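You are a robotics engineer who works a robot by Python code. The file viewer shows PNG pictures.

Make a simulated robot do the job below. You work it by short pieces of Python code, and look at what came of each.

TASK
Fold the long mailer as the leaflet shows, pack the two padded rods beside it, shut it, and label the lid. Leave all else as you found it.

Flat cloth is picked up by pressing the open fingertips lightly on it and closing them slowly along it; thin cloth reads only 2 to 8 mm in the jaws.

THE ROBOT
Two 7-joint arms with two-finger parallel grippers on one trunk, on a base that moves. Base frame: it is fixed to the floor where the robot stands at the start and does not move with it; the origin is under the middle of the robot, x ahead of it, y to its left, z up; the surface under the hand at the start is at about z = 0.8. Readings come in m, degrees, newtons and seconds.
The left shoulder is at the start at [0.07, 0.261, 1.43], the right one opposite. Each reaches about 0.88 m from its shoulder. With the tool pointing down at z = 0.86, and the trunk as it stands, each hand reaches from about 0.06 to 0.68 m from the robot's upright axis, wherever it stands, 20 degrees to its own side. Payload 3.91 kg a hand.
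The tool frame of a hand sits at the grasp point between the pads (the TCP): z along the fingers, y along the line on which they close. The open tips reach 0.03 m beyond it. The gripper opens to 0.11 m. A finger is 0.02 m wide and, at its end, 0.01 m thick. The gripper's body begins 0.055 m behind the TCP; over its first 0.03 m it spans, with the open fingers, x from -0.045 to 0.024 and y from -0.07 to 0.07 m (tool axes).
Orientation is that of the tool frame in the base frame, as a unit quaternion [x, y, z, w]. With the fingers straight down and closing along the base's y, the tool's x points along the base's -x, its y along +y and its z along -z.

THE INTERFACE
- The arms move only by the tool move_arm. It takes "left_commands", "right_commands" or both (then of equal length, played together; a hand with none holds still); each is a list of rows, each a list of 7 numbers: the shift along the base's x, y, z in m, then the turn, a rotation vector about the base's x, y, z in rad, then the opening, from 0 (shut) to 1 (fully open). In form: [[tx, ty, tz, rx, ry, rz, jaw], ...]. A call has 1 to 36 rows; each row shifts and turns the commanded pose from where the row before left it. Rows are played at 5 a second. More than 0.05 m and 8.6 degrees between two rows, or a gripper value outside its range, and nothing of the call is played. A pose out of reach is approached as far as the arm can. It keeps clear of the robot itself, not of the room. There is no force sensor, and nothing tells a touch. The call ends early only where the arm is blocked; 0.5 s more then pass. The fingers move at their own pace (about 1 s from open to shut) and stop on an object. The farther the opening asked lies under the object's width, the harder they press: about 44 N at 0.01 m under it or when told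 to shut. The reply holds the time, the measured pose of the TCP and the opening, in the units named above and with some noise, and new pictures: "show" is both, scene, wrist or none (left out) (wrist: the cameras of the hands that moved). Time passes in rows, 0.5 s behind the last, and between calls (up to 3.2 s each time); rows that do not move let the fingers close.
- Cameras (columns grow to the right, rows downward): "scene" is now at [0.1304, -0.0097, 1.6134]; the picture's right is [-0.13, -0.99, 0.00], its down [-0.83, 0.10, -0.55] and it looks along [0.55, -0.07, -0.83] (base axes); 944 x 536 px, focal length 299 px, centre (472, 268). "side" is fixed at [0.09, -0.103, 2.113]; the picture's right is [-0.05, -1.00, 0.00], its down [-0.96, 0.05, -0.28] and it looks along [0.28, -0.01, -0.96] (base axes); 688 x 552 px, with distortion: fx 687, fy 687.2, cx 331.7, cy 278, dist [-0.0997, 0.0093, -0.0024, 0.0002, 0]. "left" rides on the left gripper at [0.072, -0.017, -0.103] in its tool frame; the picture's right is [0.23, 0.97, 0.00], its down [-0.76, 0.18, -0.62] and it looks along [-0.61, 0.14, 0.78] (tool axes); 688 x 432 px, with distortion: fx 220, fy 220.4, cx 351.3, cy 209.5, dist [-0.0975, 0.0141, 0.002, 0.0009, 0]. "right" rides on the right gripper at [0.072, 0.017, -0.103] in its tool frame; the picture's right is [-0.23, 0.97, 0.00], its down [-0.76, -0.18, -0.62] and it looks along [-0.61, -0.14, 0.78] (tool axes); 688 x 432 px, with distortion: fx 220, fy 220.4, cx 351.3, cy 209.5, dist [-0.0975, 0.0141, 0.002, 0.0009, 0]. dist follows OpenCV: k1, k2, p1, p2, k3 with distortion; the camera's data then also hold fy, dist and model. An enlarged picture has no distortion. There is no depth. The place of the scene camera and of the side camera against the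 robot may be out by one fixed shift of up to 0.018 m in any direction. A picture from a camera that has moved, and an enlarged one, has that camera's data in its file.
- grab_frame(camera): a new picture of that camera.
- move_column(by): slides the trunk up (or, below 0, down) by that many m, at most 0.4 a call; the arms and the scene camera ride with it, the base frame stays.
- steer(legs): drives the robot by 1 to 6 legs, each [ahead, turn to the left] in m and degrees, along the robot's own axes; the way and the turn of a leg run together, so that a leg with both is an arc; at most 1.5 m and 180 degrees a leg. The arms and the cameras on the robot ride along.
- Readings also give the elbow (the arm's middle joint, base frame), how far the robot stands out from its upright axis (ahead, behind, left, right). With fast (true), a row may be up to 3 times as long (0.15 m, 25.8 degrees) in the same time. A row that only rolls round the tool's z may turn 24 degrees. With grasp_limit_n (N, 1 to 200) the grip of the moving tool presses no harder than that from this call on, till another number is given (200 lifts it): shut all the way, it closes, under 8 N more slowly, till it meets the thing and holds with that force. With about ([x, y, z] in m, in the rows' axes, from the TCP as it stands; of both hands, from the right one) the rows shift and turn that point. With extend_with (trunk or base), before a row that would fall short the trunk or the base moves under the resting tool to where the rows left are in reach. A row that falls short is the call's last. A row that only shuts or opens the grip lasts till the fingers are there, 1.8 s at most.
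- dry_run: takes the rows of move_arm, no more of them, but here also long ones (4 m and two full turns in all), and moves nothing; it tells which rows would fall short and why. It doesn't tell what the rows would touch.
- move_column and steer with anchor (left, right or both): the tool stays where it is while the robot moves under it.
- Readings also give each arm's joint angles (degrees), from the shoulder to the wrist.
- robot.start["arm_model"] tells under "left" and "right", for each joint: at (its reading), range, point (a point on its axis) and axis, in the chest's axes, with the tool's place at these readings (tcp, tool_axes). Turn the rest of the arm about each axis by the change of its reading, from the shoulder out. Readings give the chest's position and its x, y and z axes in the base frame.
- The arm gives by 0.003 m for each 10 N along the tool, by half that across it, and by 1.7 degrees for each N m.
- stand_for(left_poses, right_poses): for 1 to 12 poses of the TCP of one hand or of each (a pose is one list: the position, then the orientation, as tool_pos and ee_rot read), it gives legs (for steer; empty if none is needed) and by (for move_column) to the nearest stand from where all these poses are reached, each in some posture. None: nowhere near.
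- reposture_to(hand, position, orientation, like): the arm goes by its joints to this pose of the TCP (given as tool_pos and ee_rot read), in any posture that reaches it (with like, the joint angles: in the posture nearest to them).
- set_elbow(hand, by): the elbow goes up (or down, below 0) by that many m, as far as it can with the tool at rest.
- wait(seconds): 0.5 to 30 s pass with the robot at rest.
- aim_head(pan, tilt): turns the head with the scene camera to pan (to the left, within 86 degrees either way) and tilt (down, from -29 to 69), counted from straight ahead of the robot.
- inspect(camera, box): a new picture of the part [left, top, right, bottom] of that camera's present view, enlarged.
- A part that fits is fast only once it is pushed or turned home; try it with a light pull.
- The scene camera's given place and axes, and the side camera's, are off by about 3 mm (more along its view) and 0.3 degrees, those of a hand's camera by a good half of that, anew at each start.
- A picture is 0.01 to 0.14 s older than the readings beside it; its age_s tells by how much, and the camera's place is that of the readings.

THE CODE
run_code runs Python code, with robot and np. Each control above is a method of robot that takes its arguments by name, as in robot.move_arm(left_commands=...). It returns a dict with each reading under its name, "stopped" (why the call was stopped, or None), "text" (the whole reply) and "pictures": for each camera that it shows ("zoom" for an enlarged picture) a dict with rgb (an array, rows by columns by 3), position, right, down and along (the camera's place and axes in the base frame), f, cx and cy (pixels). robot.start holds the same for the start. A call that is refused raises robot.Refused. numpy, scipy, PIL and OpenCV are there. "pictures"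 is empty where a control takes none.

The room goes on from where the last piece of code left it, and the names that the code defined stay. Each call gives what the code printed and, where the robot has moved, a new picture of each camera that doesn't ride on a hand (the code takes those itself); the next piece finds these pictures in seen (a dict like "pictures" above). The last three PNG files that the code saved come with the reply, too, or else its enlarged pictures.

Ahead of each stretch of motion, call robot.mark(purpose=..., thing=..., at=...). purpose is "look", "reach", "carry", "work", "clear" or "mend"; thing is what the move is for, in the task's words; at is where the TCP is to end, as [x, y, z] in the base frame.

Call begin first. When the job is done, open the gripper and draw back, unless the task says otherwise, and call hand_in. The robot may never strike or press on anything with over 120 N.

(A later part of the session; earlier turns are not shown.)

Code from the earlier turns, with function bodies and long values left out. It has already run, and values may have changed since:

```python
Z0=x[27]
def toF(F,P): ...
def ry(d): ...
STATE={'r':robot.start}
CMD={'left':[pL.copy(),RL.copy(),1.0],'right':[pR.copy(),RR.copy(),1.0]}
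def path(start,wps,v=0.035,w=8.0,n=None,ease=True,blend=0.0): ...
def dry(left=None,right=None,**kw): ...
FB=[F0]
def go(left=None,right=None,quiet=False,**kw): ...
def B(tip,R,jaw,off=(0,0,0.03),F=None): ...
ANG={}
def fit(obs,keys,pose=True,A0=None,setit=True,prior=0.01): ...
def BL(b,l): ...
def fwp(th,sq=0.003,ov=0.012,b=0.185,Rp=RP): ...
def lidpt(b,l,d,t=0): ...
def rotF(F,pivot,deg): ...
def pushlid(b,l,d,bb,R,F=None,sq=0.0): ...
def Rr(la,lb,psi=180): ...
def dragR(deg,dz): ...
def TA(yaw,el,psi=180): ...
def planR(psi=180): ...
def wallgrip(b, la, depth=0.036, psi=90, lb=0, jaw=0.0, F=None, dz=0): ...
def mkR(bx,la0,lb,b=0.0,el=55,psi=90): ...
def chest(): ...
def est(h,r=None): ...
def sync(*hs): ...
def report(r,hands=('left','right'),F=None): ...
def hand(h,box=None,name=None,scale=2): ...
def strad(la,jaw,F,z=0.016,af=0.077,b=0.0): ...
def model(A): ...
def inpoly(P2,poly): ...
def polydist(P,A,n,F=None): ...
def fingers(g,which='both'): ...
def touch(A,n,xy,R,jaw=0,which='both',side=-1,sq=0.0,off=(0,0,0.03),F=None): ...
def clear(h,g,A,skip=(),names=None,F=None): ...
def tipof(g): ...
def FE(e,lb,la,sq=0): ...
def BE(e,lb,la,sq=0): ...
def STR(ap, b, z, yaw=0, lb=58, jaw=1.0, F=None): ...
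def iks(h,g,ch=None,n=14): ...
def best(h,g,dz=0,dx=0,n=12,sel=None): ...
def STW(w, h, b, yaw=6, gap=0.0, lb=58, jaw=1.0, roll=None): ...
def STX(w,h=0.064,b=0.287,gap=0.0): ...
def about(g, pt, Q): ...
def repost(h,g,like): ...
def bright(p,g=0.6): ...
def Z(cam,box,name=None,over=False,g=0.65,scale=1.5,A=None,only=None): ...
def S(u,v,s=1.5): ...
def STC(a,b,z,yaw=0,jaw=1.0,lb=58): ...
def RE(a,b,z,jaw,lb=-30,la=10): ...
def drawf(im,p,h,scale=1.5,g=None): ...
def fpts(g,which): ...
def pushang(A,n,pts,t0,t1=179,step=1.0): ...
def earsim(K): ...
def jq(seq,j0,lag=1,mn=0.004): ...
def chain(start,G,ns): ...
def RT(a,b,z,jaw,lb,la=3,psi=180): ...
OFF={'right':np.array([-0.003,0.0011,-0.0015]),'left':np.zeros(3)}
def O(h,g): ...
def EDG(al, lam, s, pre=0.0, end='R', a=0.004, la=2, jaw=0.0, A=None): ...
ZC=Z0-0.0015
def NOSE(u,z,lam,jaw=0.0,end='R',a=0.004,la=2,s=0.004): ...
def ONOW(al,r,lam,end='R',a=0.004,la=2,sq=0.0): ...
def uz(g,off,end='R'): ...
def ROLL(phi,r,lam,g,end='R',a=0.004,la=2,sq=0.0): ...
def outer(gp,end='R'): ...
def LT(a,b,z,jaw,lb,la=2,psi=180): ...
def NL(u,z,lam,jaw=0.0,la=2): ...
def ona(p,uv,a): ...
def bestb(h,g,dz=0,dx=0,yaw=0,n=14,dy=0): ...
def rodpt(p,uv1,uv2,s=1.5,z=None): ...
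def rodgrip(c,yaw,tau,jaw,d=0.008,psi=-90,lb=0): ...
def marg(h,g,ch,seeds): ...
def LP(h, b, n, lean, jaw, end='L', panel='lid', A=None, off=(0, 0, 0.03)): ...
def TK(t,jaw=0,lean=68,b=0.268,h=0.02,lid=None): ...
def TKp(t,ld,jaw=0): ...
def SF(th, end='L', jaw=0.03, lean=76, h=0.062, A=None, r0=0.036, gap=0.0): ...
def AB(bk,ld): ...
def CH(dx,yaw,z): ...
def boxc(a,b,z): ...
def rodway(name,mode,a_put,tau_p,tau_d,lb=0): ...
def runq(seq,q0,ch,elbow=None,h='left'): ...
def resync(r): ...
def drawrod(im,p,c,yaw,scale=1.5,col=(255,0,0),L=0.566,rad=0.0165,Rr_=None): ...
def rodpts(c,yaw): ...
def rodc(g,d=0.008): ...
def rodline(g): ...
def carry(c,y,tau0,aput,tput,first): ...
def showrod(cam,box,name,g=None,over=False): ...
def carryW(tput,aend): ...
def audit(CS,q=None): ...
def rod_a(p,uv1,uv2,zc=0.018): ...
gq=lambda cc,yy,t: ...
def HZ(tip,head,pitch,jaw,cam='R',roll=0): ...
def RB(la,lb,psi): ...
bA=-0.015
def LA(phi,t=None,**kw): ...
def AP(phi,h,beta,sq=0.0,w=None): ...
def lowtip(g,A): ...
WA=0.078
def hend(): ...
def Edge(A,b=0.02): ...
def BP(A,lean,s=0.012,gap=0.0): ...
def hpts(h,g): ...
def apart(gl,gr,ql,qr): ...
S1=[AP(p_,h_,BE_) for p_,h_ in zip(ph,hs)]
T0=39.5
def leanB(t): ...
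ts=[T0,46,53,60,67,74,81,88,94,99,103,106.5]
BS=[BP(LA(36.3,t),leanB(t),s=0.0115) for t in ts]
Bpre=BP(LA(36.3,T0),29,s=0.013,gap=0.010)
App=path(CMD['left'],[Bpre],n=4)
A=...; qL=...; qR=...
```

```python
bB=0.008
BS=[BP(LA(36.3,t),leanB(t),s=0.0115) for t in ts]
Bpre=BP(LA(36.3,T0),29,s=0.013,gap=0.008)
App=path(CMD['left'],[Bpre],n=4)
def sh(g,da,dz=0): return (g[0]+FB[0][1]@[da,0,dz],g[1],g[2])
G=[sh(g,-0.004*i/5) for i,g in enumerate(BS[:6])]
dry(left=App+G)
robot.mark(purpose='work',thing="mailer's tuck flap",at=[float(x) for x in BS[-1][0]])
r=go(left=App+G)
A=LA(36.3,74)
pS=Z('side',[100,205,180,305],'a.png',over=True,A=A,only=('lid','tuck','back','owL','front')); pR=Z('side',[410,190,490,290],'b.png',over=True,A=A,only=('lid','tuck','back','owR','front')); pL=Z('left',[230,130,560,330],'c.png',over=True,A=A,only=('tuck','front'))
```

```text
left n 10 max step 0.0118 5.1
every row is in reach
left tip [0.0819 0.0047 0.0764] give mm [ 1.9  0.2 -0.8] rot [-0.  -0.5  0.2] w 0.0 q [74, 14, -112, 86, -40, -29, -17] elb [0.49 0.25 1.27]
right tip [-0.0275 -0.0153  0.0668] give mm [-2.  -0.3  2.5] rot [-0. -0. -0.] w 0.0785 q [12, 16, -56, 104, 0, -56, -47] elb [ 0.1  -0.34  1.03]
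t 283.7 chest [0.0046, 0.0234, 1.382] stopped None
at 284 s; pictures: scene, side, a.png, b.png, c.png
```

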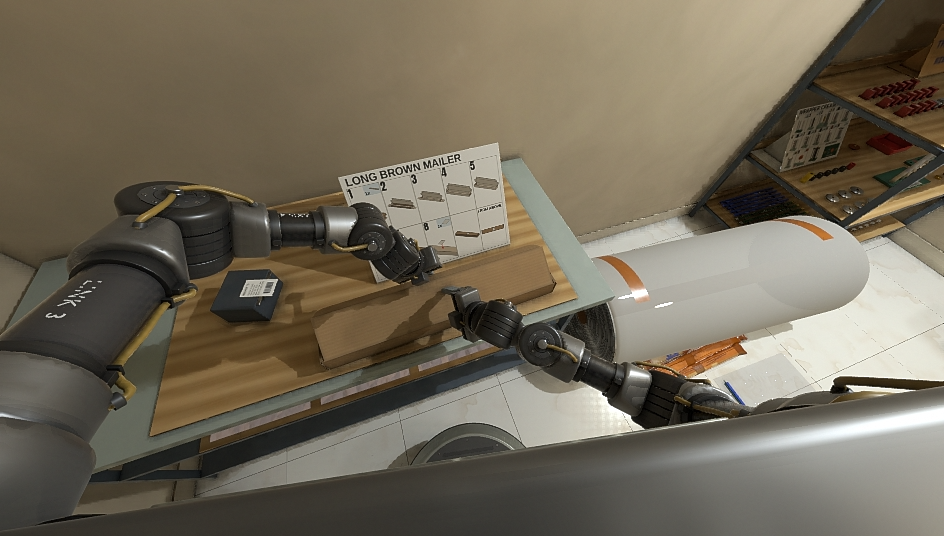

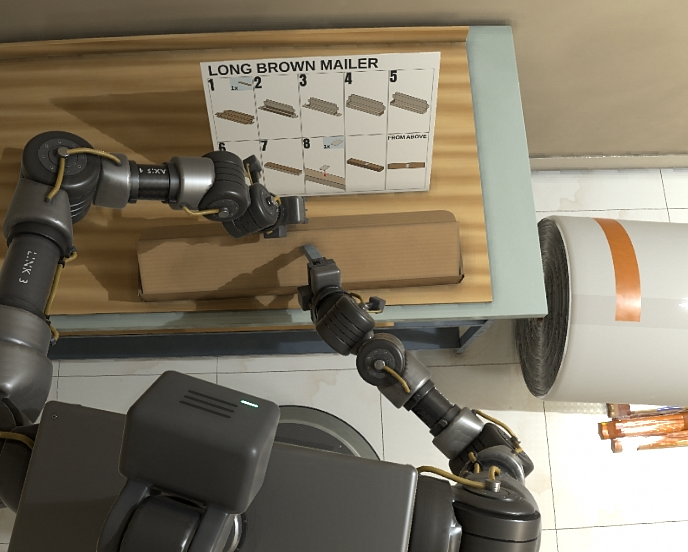

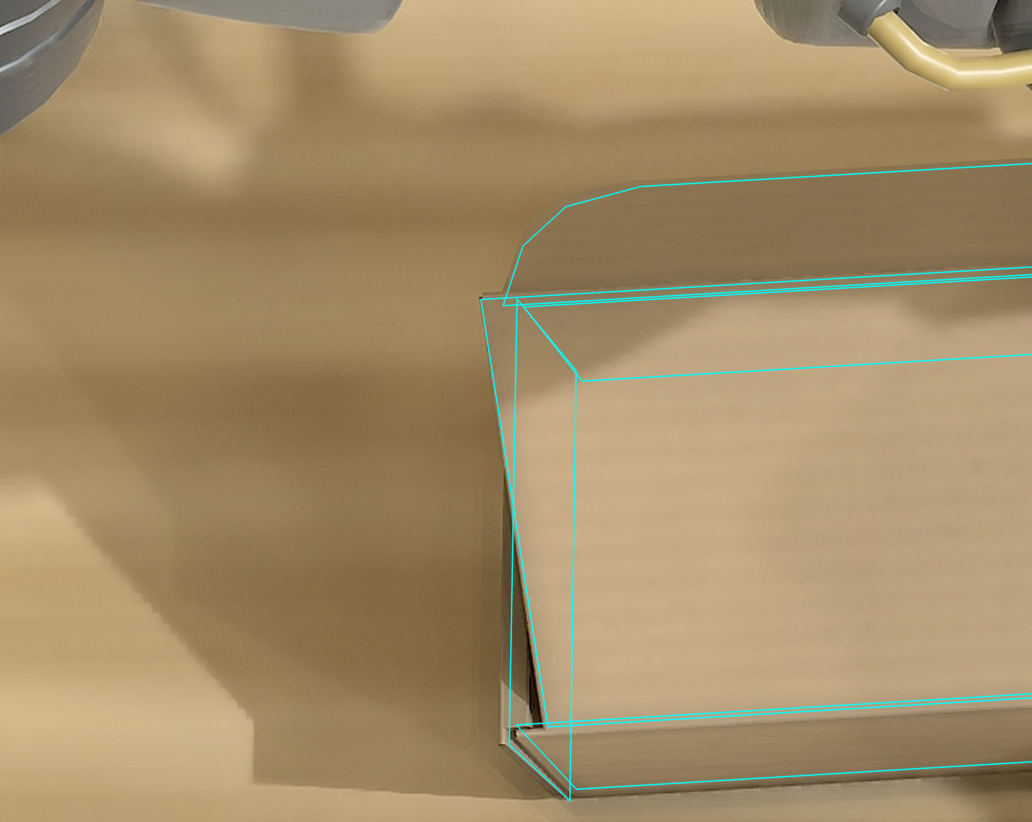

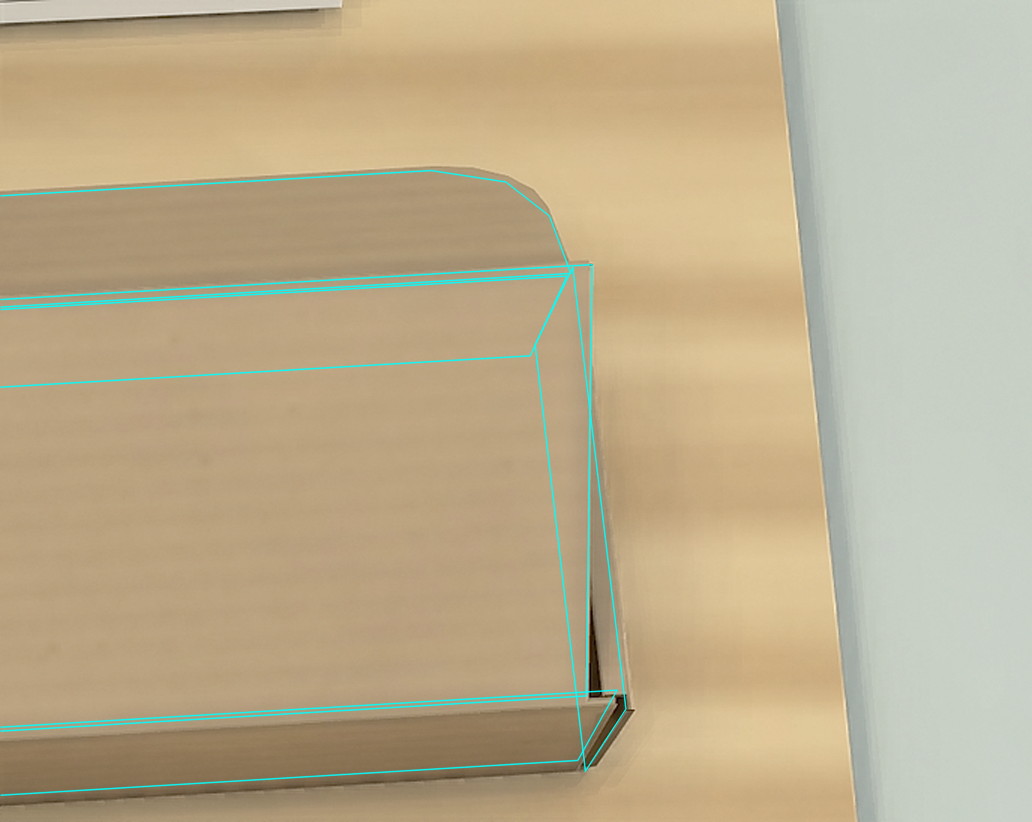

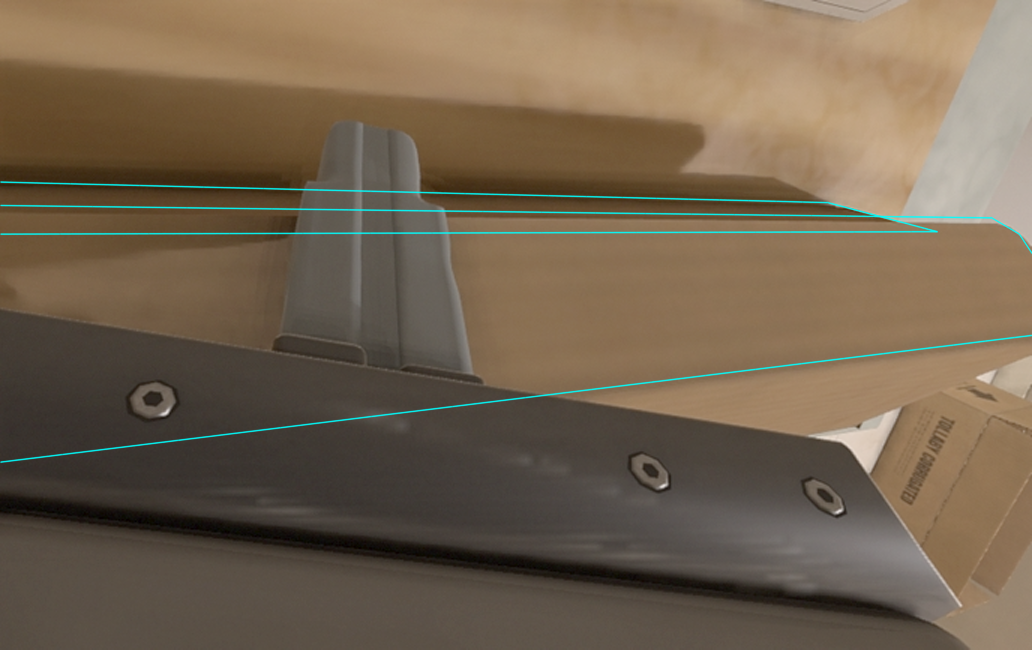

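```python
G=[sh(g,-0.004,0.0015*min(1,(i+1)/4)) for i,g in enumerate(BS[6:])]
r=go(left=G)
A=LA(36.3,108)
pS=Z('side',[100,205,180,305],'a.png',over=False); pR=Z('side',[410,190,490,290],'b.png',over=False); pL=Z('left',[230,130,560,330],'c.png',over=True,A=A,only=('tuck','front'))
```

```text
left tip [0.058  0.0046 0.0584] give mm [ 2.1  0.1 -0.2] rot [ 0.  -0.2  0.1] w 0.0 q [73, 13, -110, 75, -45, -6, -16] elb [0.49 0.24 1.26]
right tip [-0.0275 -0.0151  0.067 ] give mm [-2.  -0.1  2.6] rot [ 0.  -0.1  0. ] w 0.0782 q [12, 16, -56, 104, 0, -56, -47] elb [ 0.1  -0.34  1.02]
t 285.3 chest [0.0047, 0.0234, 1.3816] stopped None
at 285 s; pictures: scene, side, a.png, b.png, c.png
```

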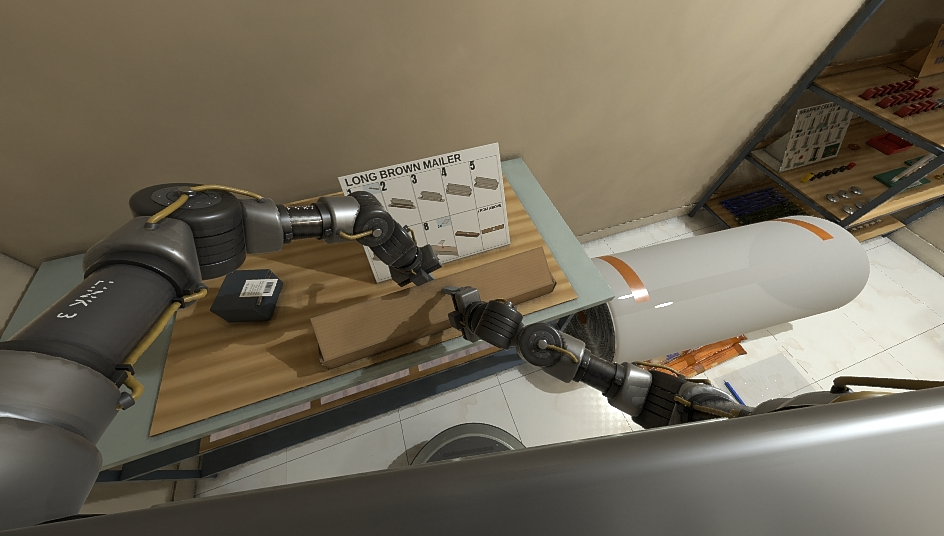

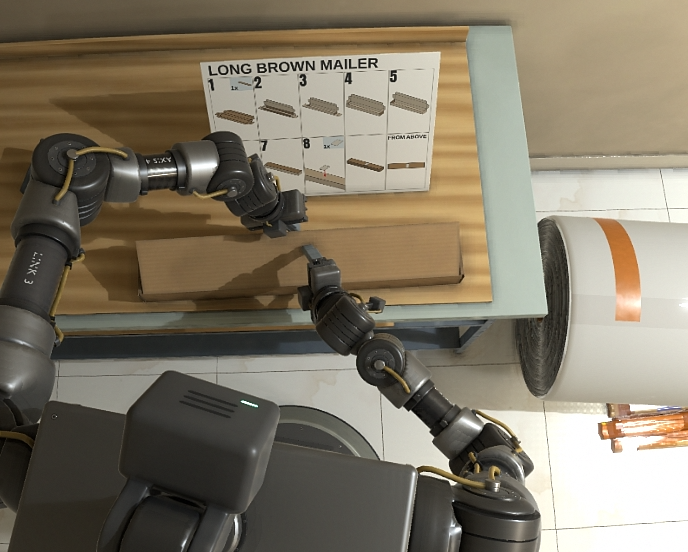

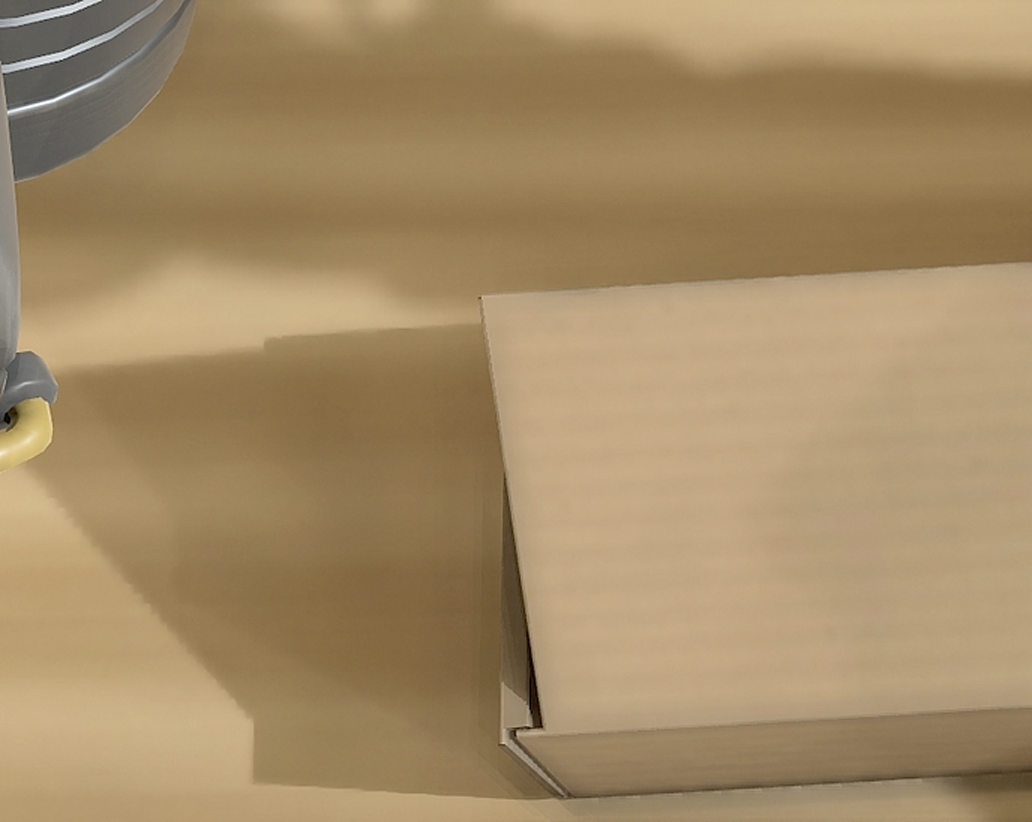

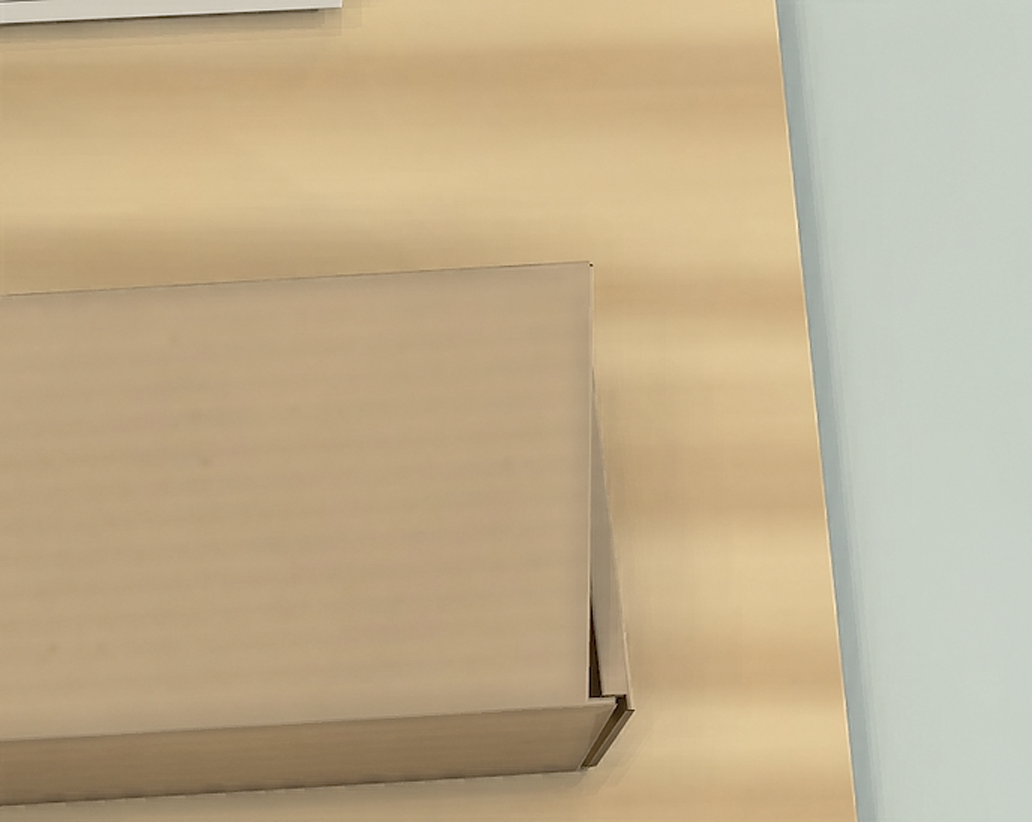

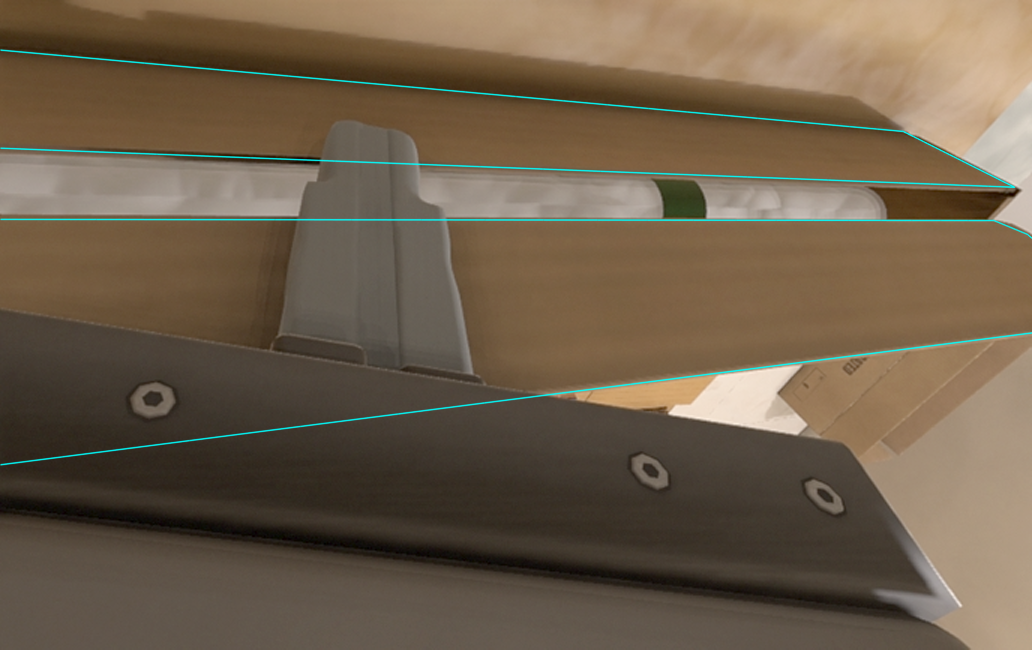

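```python
gA0=tuple(CMD['right']); giveA=np.array([-0.002,0,0.0026])
piv=np.array([-0.0535,bA,Z0+0.040])
def lidphi(g,give=giveA):
    pts=fpts((g[0]+FB[0][1]@give,g[1],g[2]),'-'); t,c=pushang(dict(ANG,back=92),'lid',pts,40,100,0.25); return 88-t,c
qL=np.array(STATE['r']['left_joint angles']); qR=np.array(STATE['r']['right_joint angles'])
for D_ in (0,5,10,15,18,21,25,30,35):
    g=about(gA0,piv,ry(D_)); ph_,c=lidphi(g); d,qL,qR=apart(CMD['left'],g,qL,qR)
    print(D_,ph_,c,tipof(g),d,lowtip((g[0]+FB[0][1]@giveA,g[1],g[2]),LA(ph_)),qR.round(0),clear('right',g,LA(ph_,100),skip=('lid','back')))
```

```text
0 35.5 [-0.0672 -0.0237 -0.0016] [-0.025 -0.015  0.064] 0.031 (np.float64(0.0013), np.float64(0.0401)) [ 13.  16. -55. 103.  -0. -55. -47.] f-/tuck 24 f+/base 30 f+/table 32 f-/front 60
5 29.75 [-0.0676 -0.0237 -0.0018] [-0.023 -0.015  0.062] 0.028 (np.float64(0.0017), np.float64(0.04)) [ 12.  13. -48. 102. -14. -60. -41.] f-/tuck 23 f+/base 30 f+/table 33 f-/front 52
10 24.25 [-0.0681 -0.0237 -0.0017] [-0.022 -0.015  0.059] 0.024 (np.float64(0.002), np.float64(0.0399)) [ 11.   8. -39. 100. -28. -64. -36.] f-/tuck 22 f+/base 31 f+/table 33 f-/front 45
15 18.75 [-0.0687 -0.0237 -0.0017] [-0.02  -0.015  0.056] 0.016 (np.float64(0.0024), np.float64(0.0399)) [ 11.   2. -29.  97. -40. -69. -34.] f-/tuck 21 f+/base 32 f+/table 34 f-/front 38
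18 15.5 [-0.0691 -0.0237 -0.0016] [-0.019 -0.015  0.055] 0.01 (np.float64(0.0026), np.float64(0.0399)) [ 11.  -2. -24.  94. -47. -72. -34.] f-/tuck 21 f+/base 33 f-/front 34 f+/table 34
21 12.25 [-0.0695 -0.0237 -0.0016] [-0.019 -0.015  0.053] 0.004 (np.float64(0.0028), np.float64(0.0399)) [ 11.  -6. -18.  92. -52. -76. -34.] f-/tuck 20 f-/front 30 f+/base 33 f+/table 35
25 7.75 [-0.07   -0.0237 -0.0018] [-0.018 -0.015  0.05 ] 0.001 (np.float64(0.0031), np.float64(0.0399)) [ 12. -10. -12.  89. -57. -81. -35.] f-/tuck 20 f-/front 26 f+/base 34 f+/table 36
30 2.5 [-0.0707 -0.0237 -0.0016] [-0.017 -0.015  0.047] 0.001 (np.float64(0.0034), np.float64(0.04)) [ 14. -15.  -5.  84. -60. -87. -38.] f-/tuck 19 f-/front 22 f+/base 35 f+/table 37
35 -2.75 [-0.0715 -0.0237 -0.0016] [-0.017 -0.015  0.044] 0.001 (np.float64(0.0038), np.float64(0.0401)) [ 16. -18.   0.  79. -60. -92. -40.] f-/tuck 18 f-/front 20 f+/base 36 f+/table 37
at 285 s; pictures: none, as the robot has not moved
```

```python
G=[about(gA0,piv,ry(D_)) for D_ in (1.5,4,7,10,12.5,14.5)]
dry(right=G)
robot.mark(purpose='work',thing="mailer's lid",at=[float(x) for x in G[-1][0]])
r=go(right=G)
P,R=est('right'); print(lidphi((P,R,WA/0.11),np.zeros(3)))
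A=LA(22,109)
pS=Z('side',[100,205,180,305],'a.png',over=False); pR=Z('side',[410,190,490,290],'b.png',over=False); pL=Z('left',[230,130,560,330],'c.png',over=True,A=A,only=('tuck','front'))
```

```text
right n 6 max step 0.0024 3.0
every row is in reach
left tip [0.0579 0.0042 0.0589] give mm [ 2.  -0.2  0.3] rot [-0.  -0.3  0.1] w 0.0 q [73, 13, -110, 75, -45, -7, -16] elb [0.49 0.24 1.26]
right tip [-0.021  -0.0158  0.0599] give mm [-0.8 -0.9  3.3] rot [ 0.1 -0.3  0.3] w 0.0779 q [13, 4, -32, 98, -43, -68, -28] elb [ 0.12 -0.28  1.02]
t 286.9 chest [0.005, 0.0237, 1.3819] stopped None
(19.75, array([-0.0701, -0.0244, -0.0016]))
at 287 s; pictures: scene, side, a.png, b.png, c.png
```

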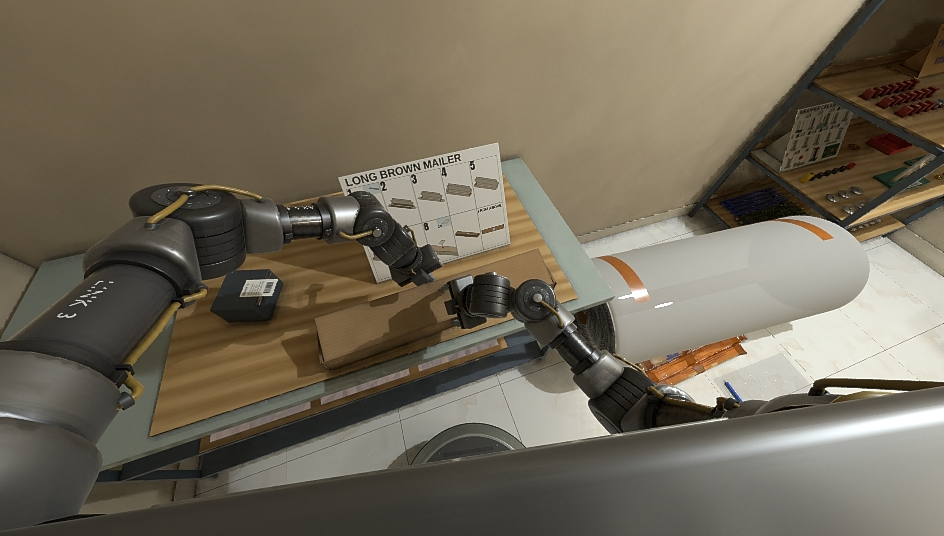

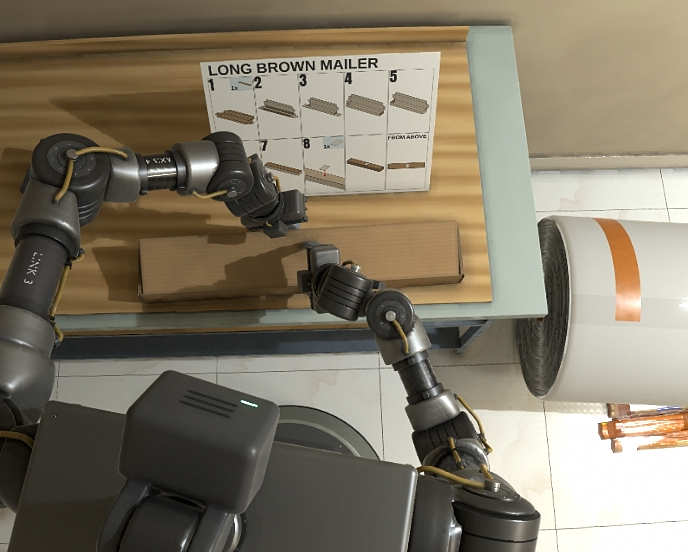

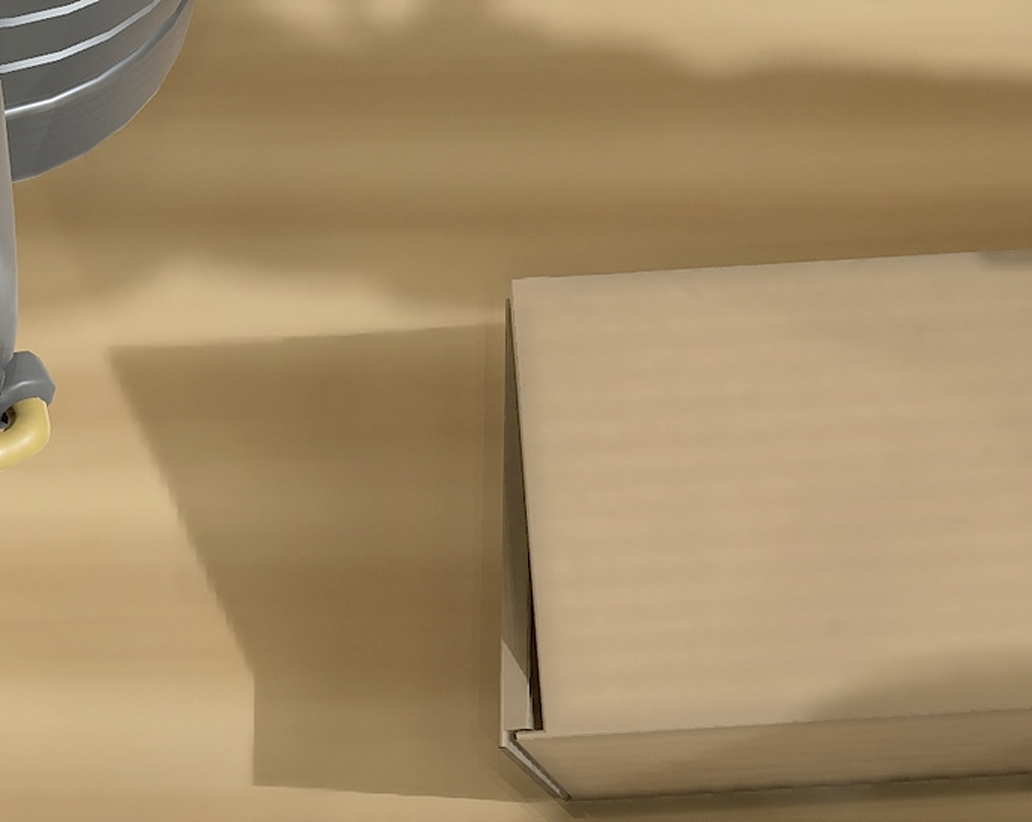

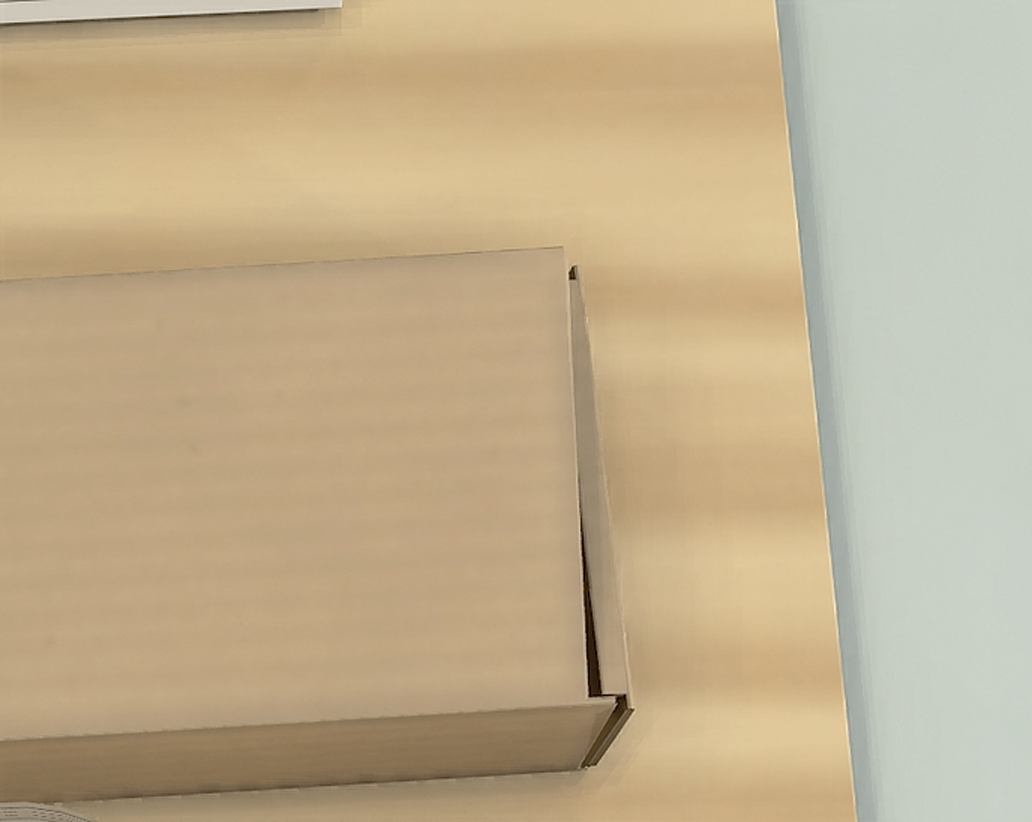

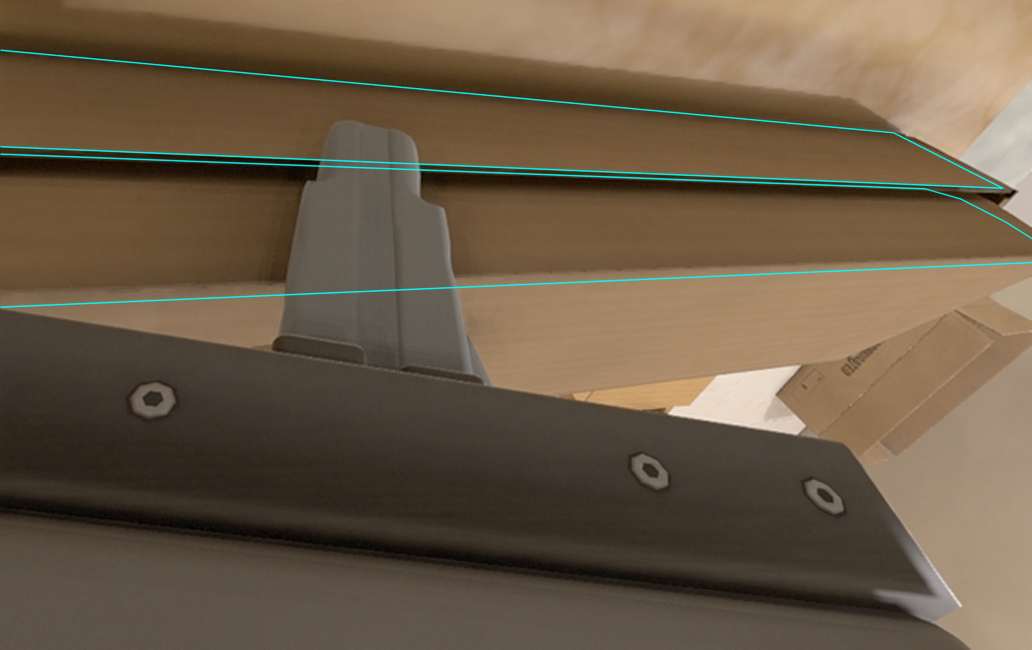

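```python
g0=CMD['left']
b1=sh(g0,0.012,0.001); b2=B([0.095,0.03,Z0+0.085],RB(0,24,180),0.0)
Ls=[sh(g0,0.005,0.0003)]+path(sh(g0,0.005,0.0003),[b1,b2],v=0.02,blend=0.3)
gA1=tuple(CMD['right'])
hinge=np.array([-0.0512,bA,ZC+0.053])
def downto(phi):
    g=about(gA1,hinge,ry(4)); lo,hi=0,0.04
    for it in range(14):
        m=(lo+hi)/2; p_,_c=lidphi(sh(g,0,-m),np.array([-0.001,0,0.0033]))
        if p_>phi: lo=m
        else: hi=m
    return sh(g,0,-m)
gH=downto(-2.0); print(tipof(gH),clear('right',gH,LA(0,90),skip=('lid',)))
Rs=path(gA1,[gH],n=7)
dry(left=Ls); dry(right=Rs)
robot.mark(purpose='clear',thing="mailer's tuck flap",at=[float(x) for x in b2[0]])
r=go(left=Ls)
robot.mark(purpose='work',thing="mailer's lid",at=[float(x) for x in gH[0]])
r=go(right=Rs)
P,R=est('right'); print(lidphi((P,R,WA/0.11),np.zeros(3)))
pS=Z('side',[100,215,180,315],'a.png',over=False); pR=Z('side',[410,200,490,300],'b.png',over=False); pL=Z('left',[0,130,688,400],'c.png')
```

```text
[-0.02  -0.015  0.034] f+/back 1 f+/table 14 f+/base 14 f-/tuck 25
left n 6 max step 0.0151 2.0
every row is in reach
right n 7 max step 0.004 0.7
every row is in reach
left tip [0.0941 0.0302 0.086 ] give mm [-0.8  0.   1. ] rot [ 0.3  0.1 -0. ] w 0.0 q [75, 19, -108, 74, -42, 1, -22] elb [0.49 0.28 1.28]
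right tip [-0.0212 -0.0159  0.0592] give mm [-0.9 -1.   2.6] rot [ 0.1 -0.2  0.3] w 0.0779 q [13, 4, -32, 97, -43, -68, -28] elb [ 0.12 -0.28  1.02]
t 288.5 chest [0.0041, 0.0235, 1.3819] stopped None
left tip [0.0942 0.0302 0.0857] give mm [-0.7  0.   0.7] rot [ 0.3  0.1 -0. ] w 0.0 q [75, 19, -108, 74, -42, 1, -22] elb [0.49 0.28 1.28]
right tip [-0.0203 -0.0156  0.0371] give mm [-0.3 -0.5  3.6] rot [-0.1  0.   0.1] w 0.078 q [14, 2, -31, 92, -46, -68, -28] elb [ 0.13 -0.27  1.02]
t 290.4 chest [0.0043, 0.0232, 1.3818] stopped None
(-1.75, array([-0.0673, -0.0242, -0.0018]))
at 290 s; pictures: scene, side, a.png, b.png, c.png
```

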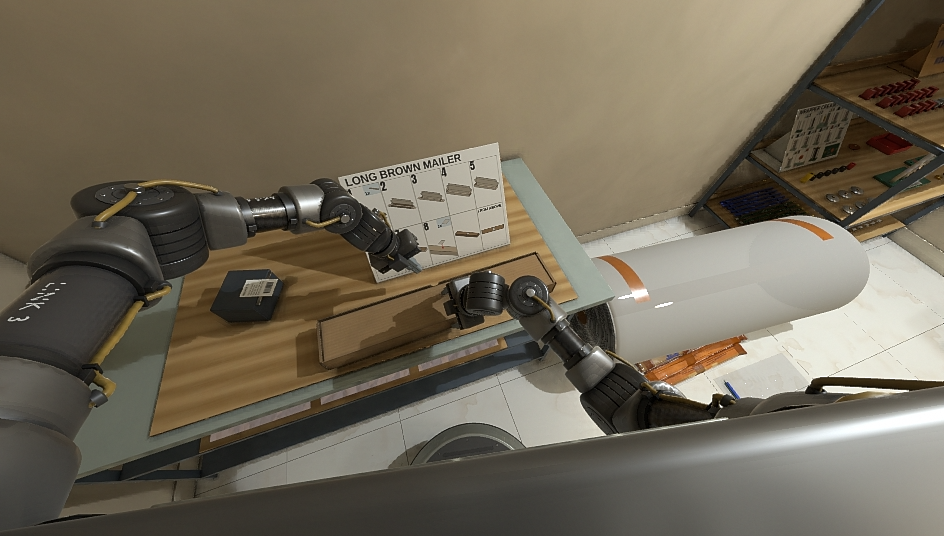

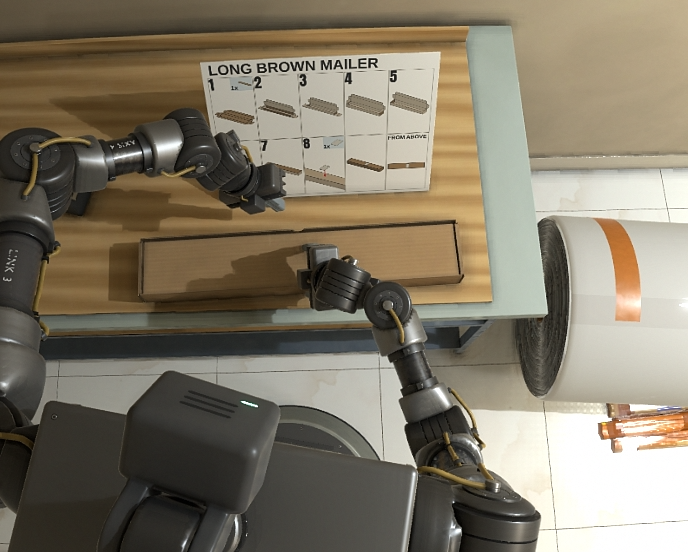

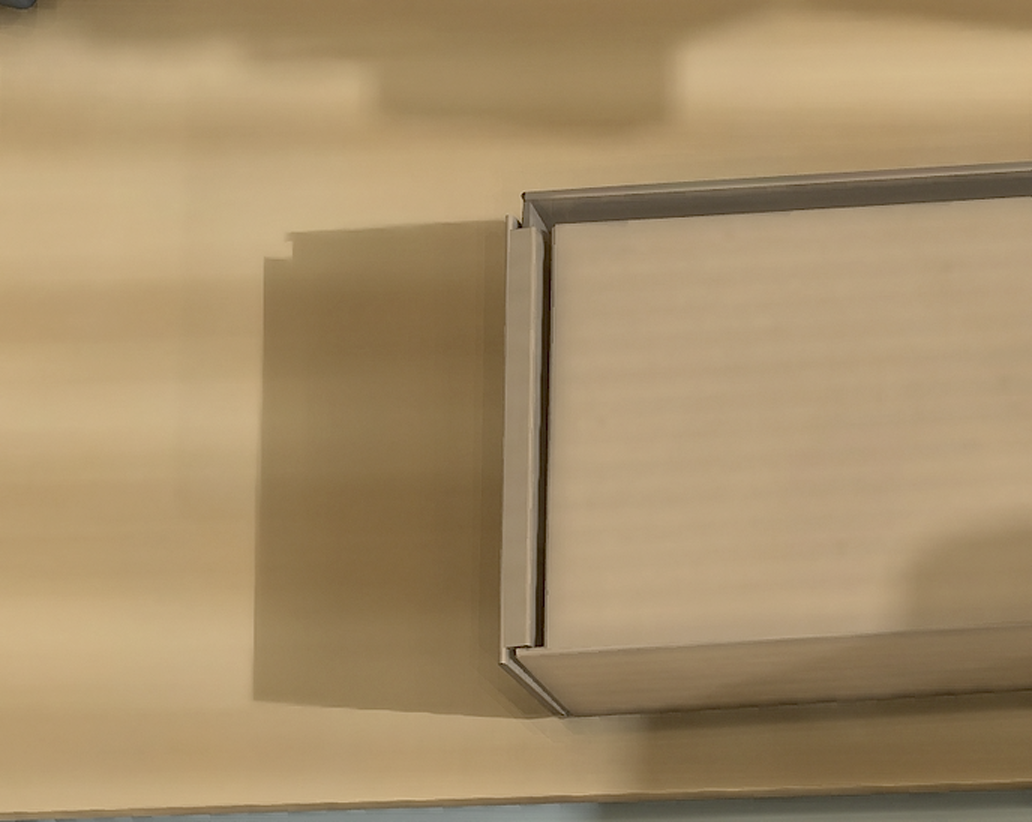

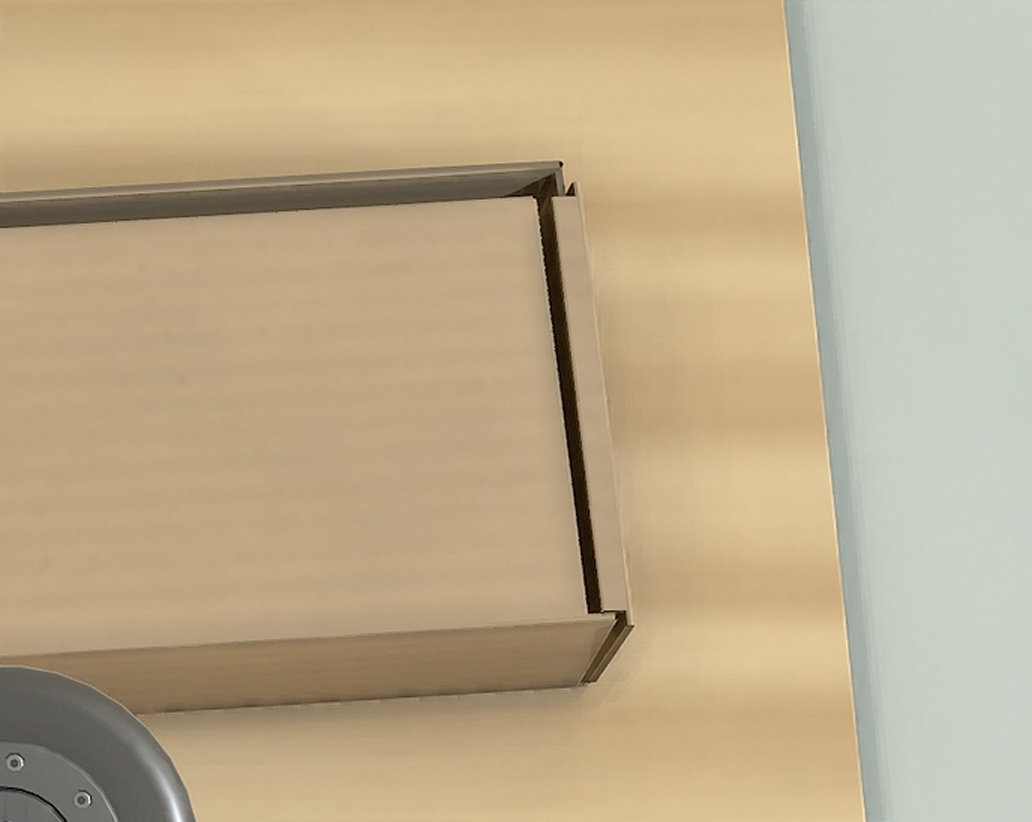

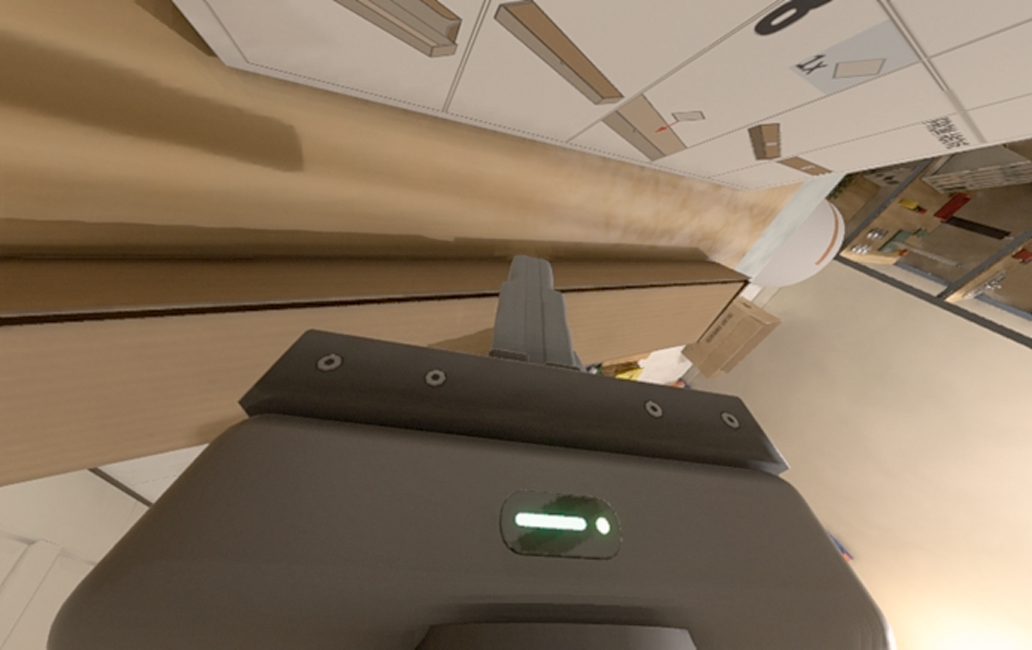

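```python
obs=[(pS,S(506,215),'owL',(0.0543,0.053,-0.0015)),(pS,S(500,662),'owL',(-0.0543,0.053,-0.0015)),(pS,S(524,193),'front',(0.0525,0.305,-0.0015)),(pS,S(553,224),'lid',(-0.103,0.298,-0.0015)),(pS,S(545,648),'lid',(0,0.298,-0.0015)),(pS,S(562,717),'owL',(-0.0543,0,-0.0015)),
(pR,S(579,182),'owR',(0.0543,-0.053,-0.0015)),(pR,S(634,625),'owR',(-0.0543,-0.053,-0.0015)),(pR,S(561,161),'front',(0.0525,-0.305,-0.0015)),(pR,S(537,197),'lid',(-0.103,-0.298,-0.0015)),(pR,S(588,616),'lid',(0,-0.298,-0.0015))]
A,F=fit(obs,['front','back','lid'],A0=dict(ANG,front=84,back=92,lid=89,tuck=88),setit=False)
pL2=Z('left',[0,130,688,400],'a.png',over=True,A=dict(ANG,front=84,back=92,lid=89.7,tuck=88),only=('lid','front'))
pL3=Z('left',[430,150,560,260],'b.png')
pH=Z('right',[0,0,688,432],'c.png',over=True,A=dict(ANG,front=84,back=92,lid=89.7,tuck=88),only=('lid','front','back'))
```

```text
shift mm [ 0.3 -0. ] yaw 0.02 {'front': 83.8, 'back': 91.0, 'lid': 89.5} res mm [0.6 0.9 0.1 0.4 0.2 1.2 1.3 1.1 0.3 0.3 0.3]
at 290 s; pictures: a.png, b.png, c.png
```

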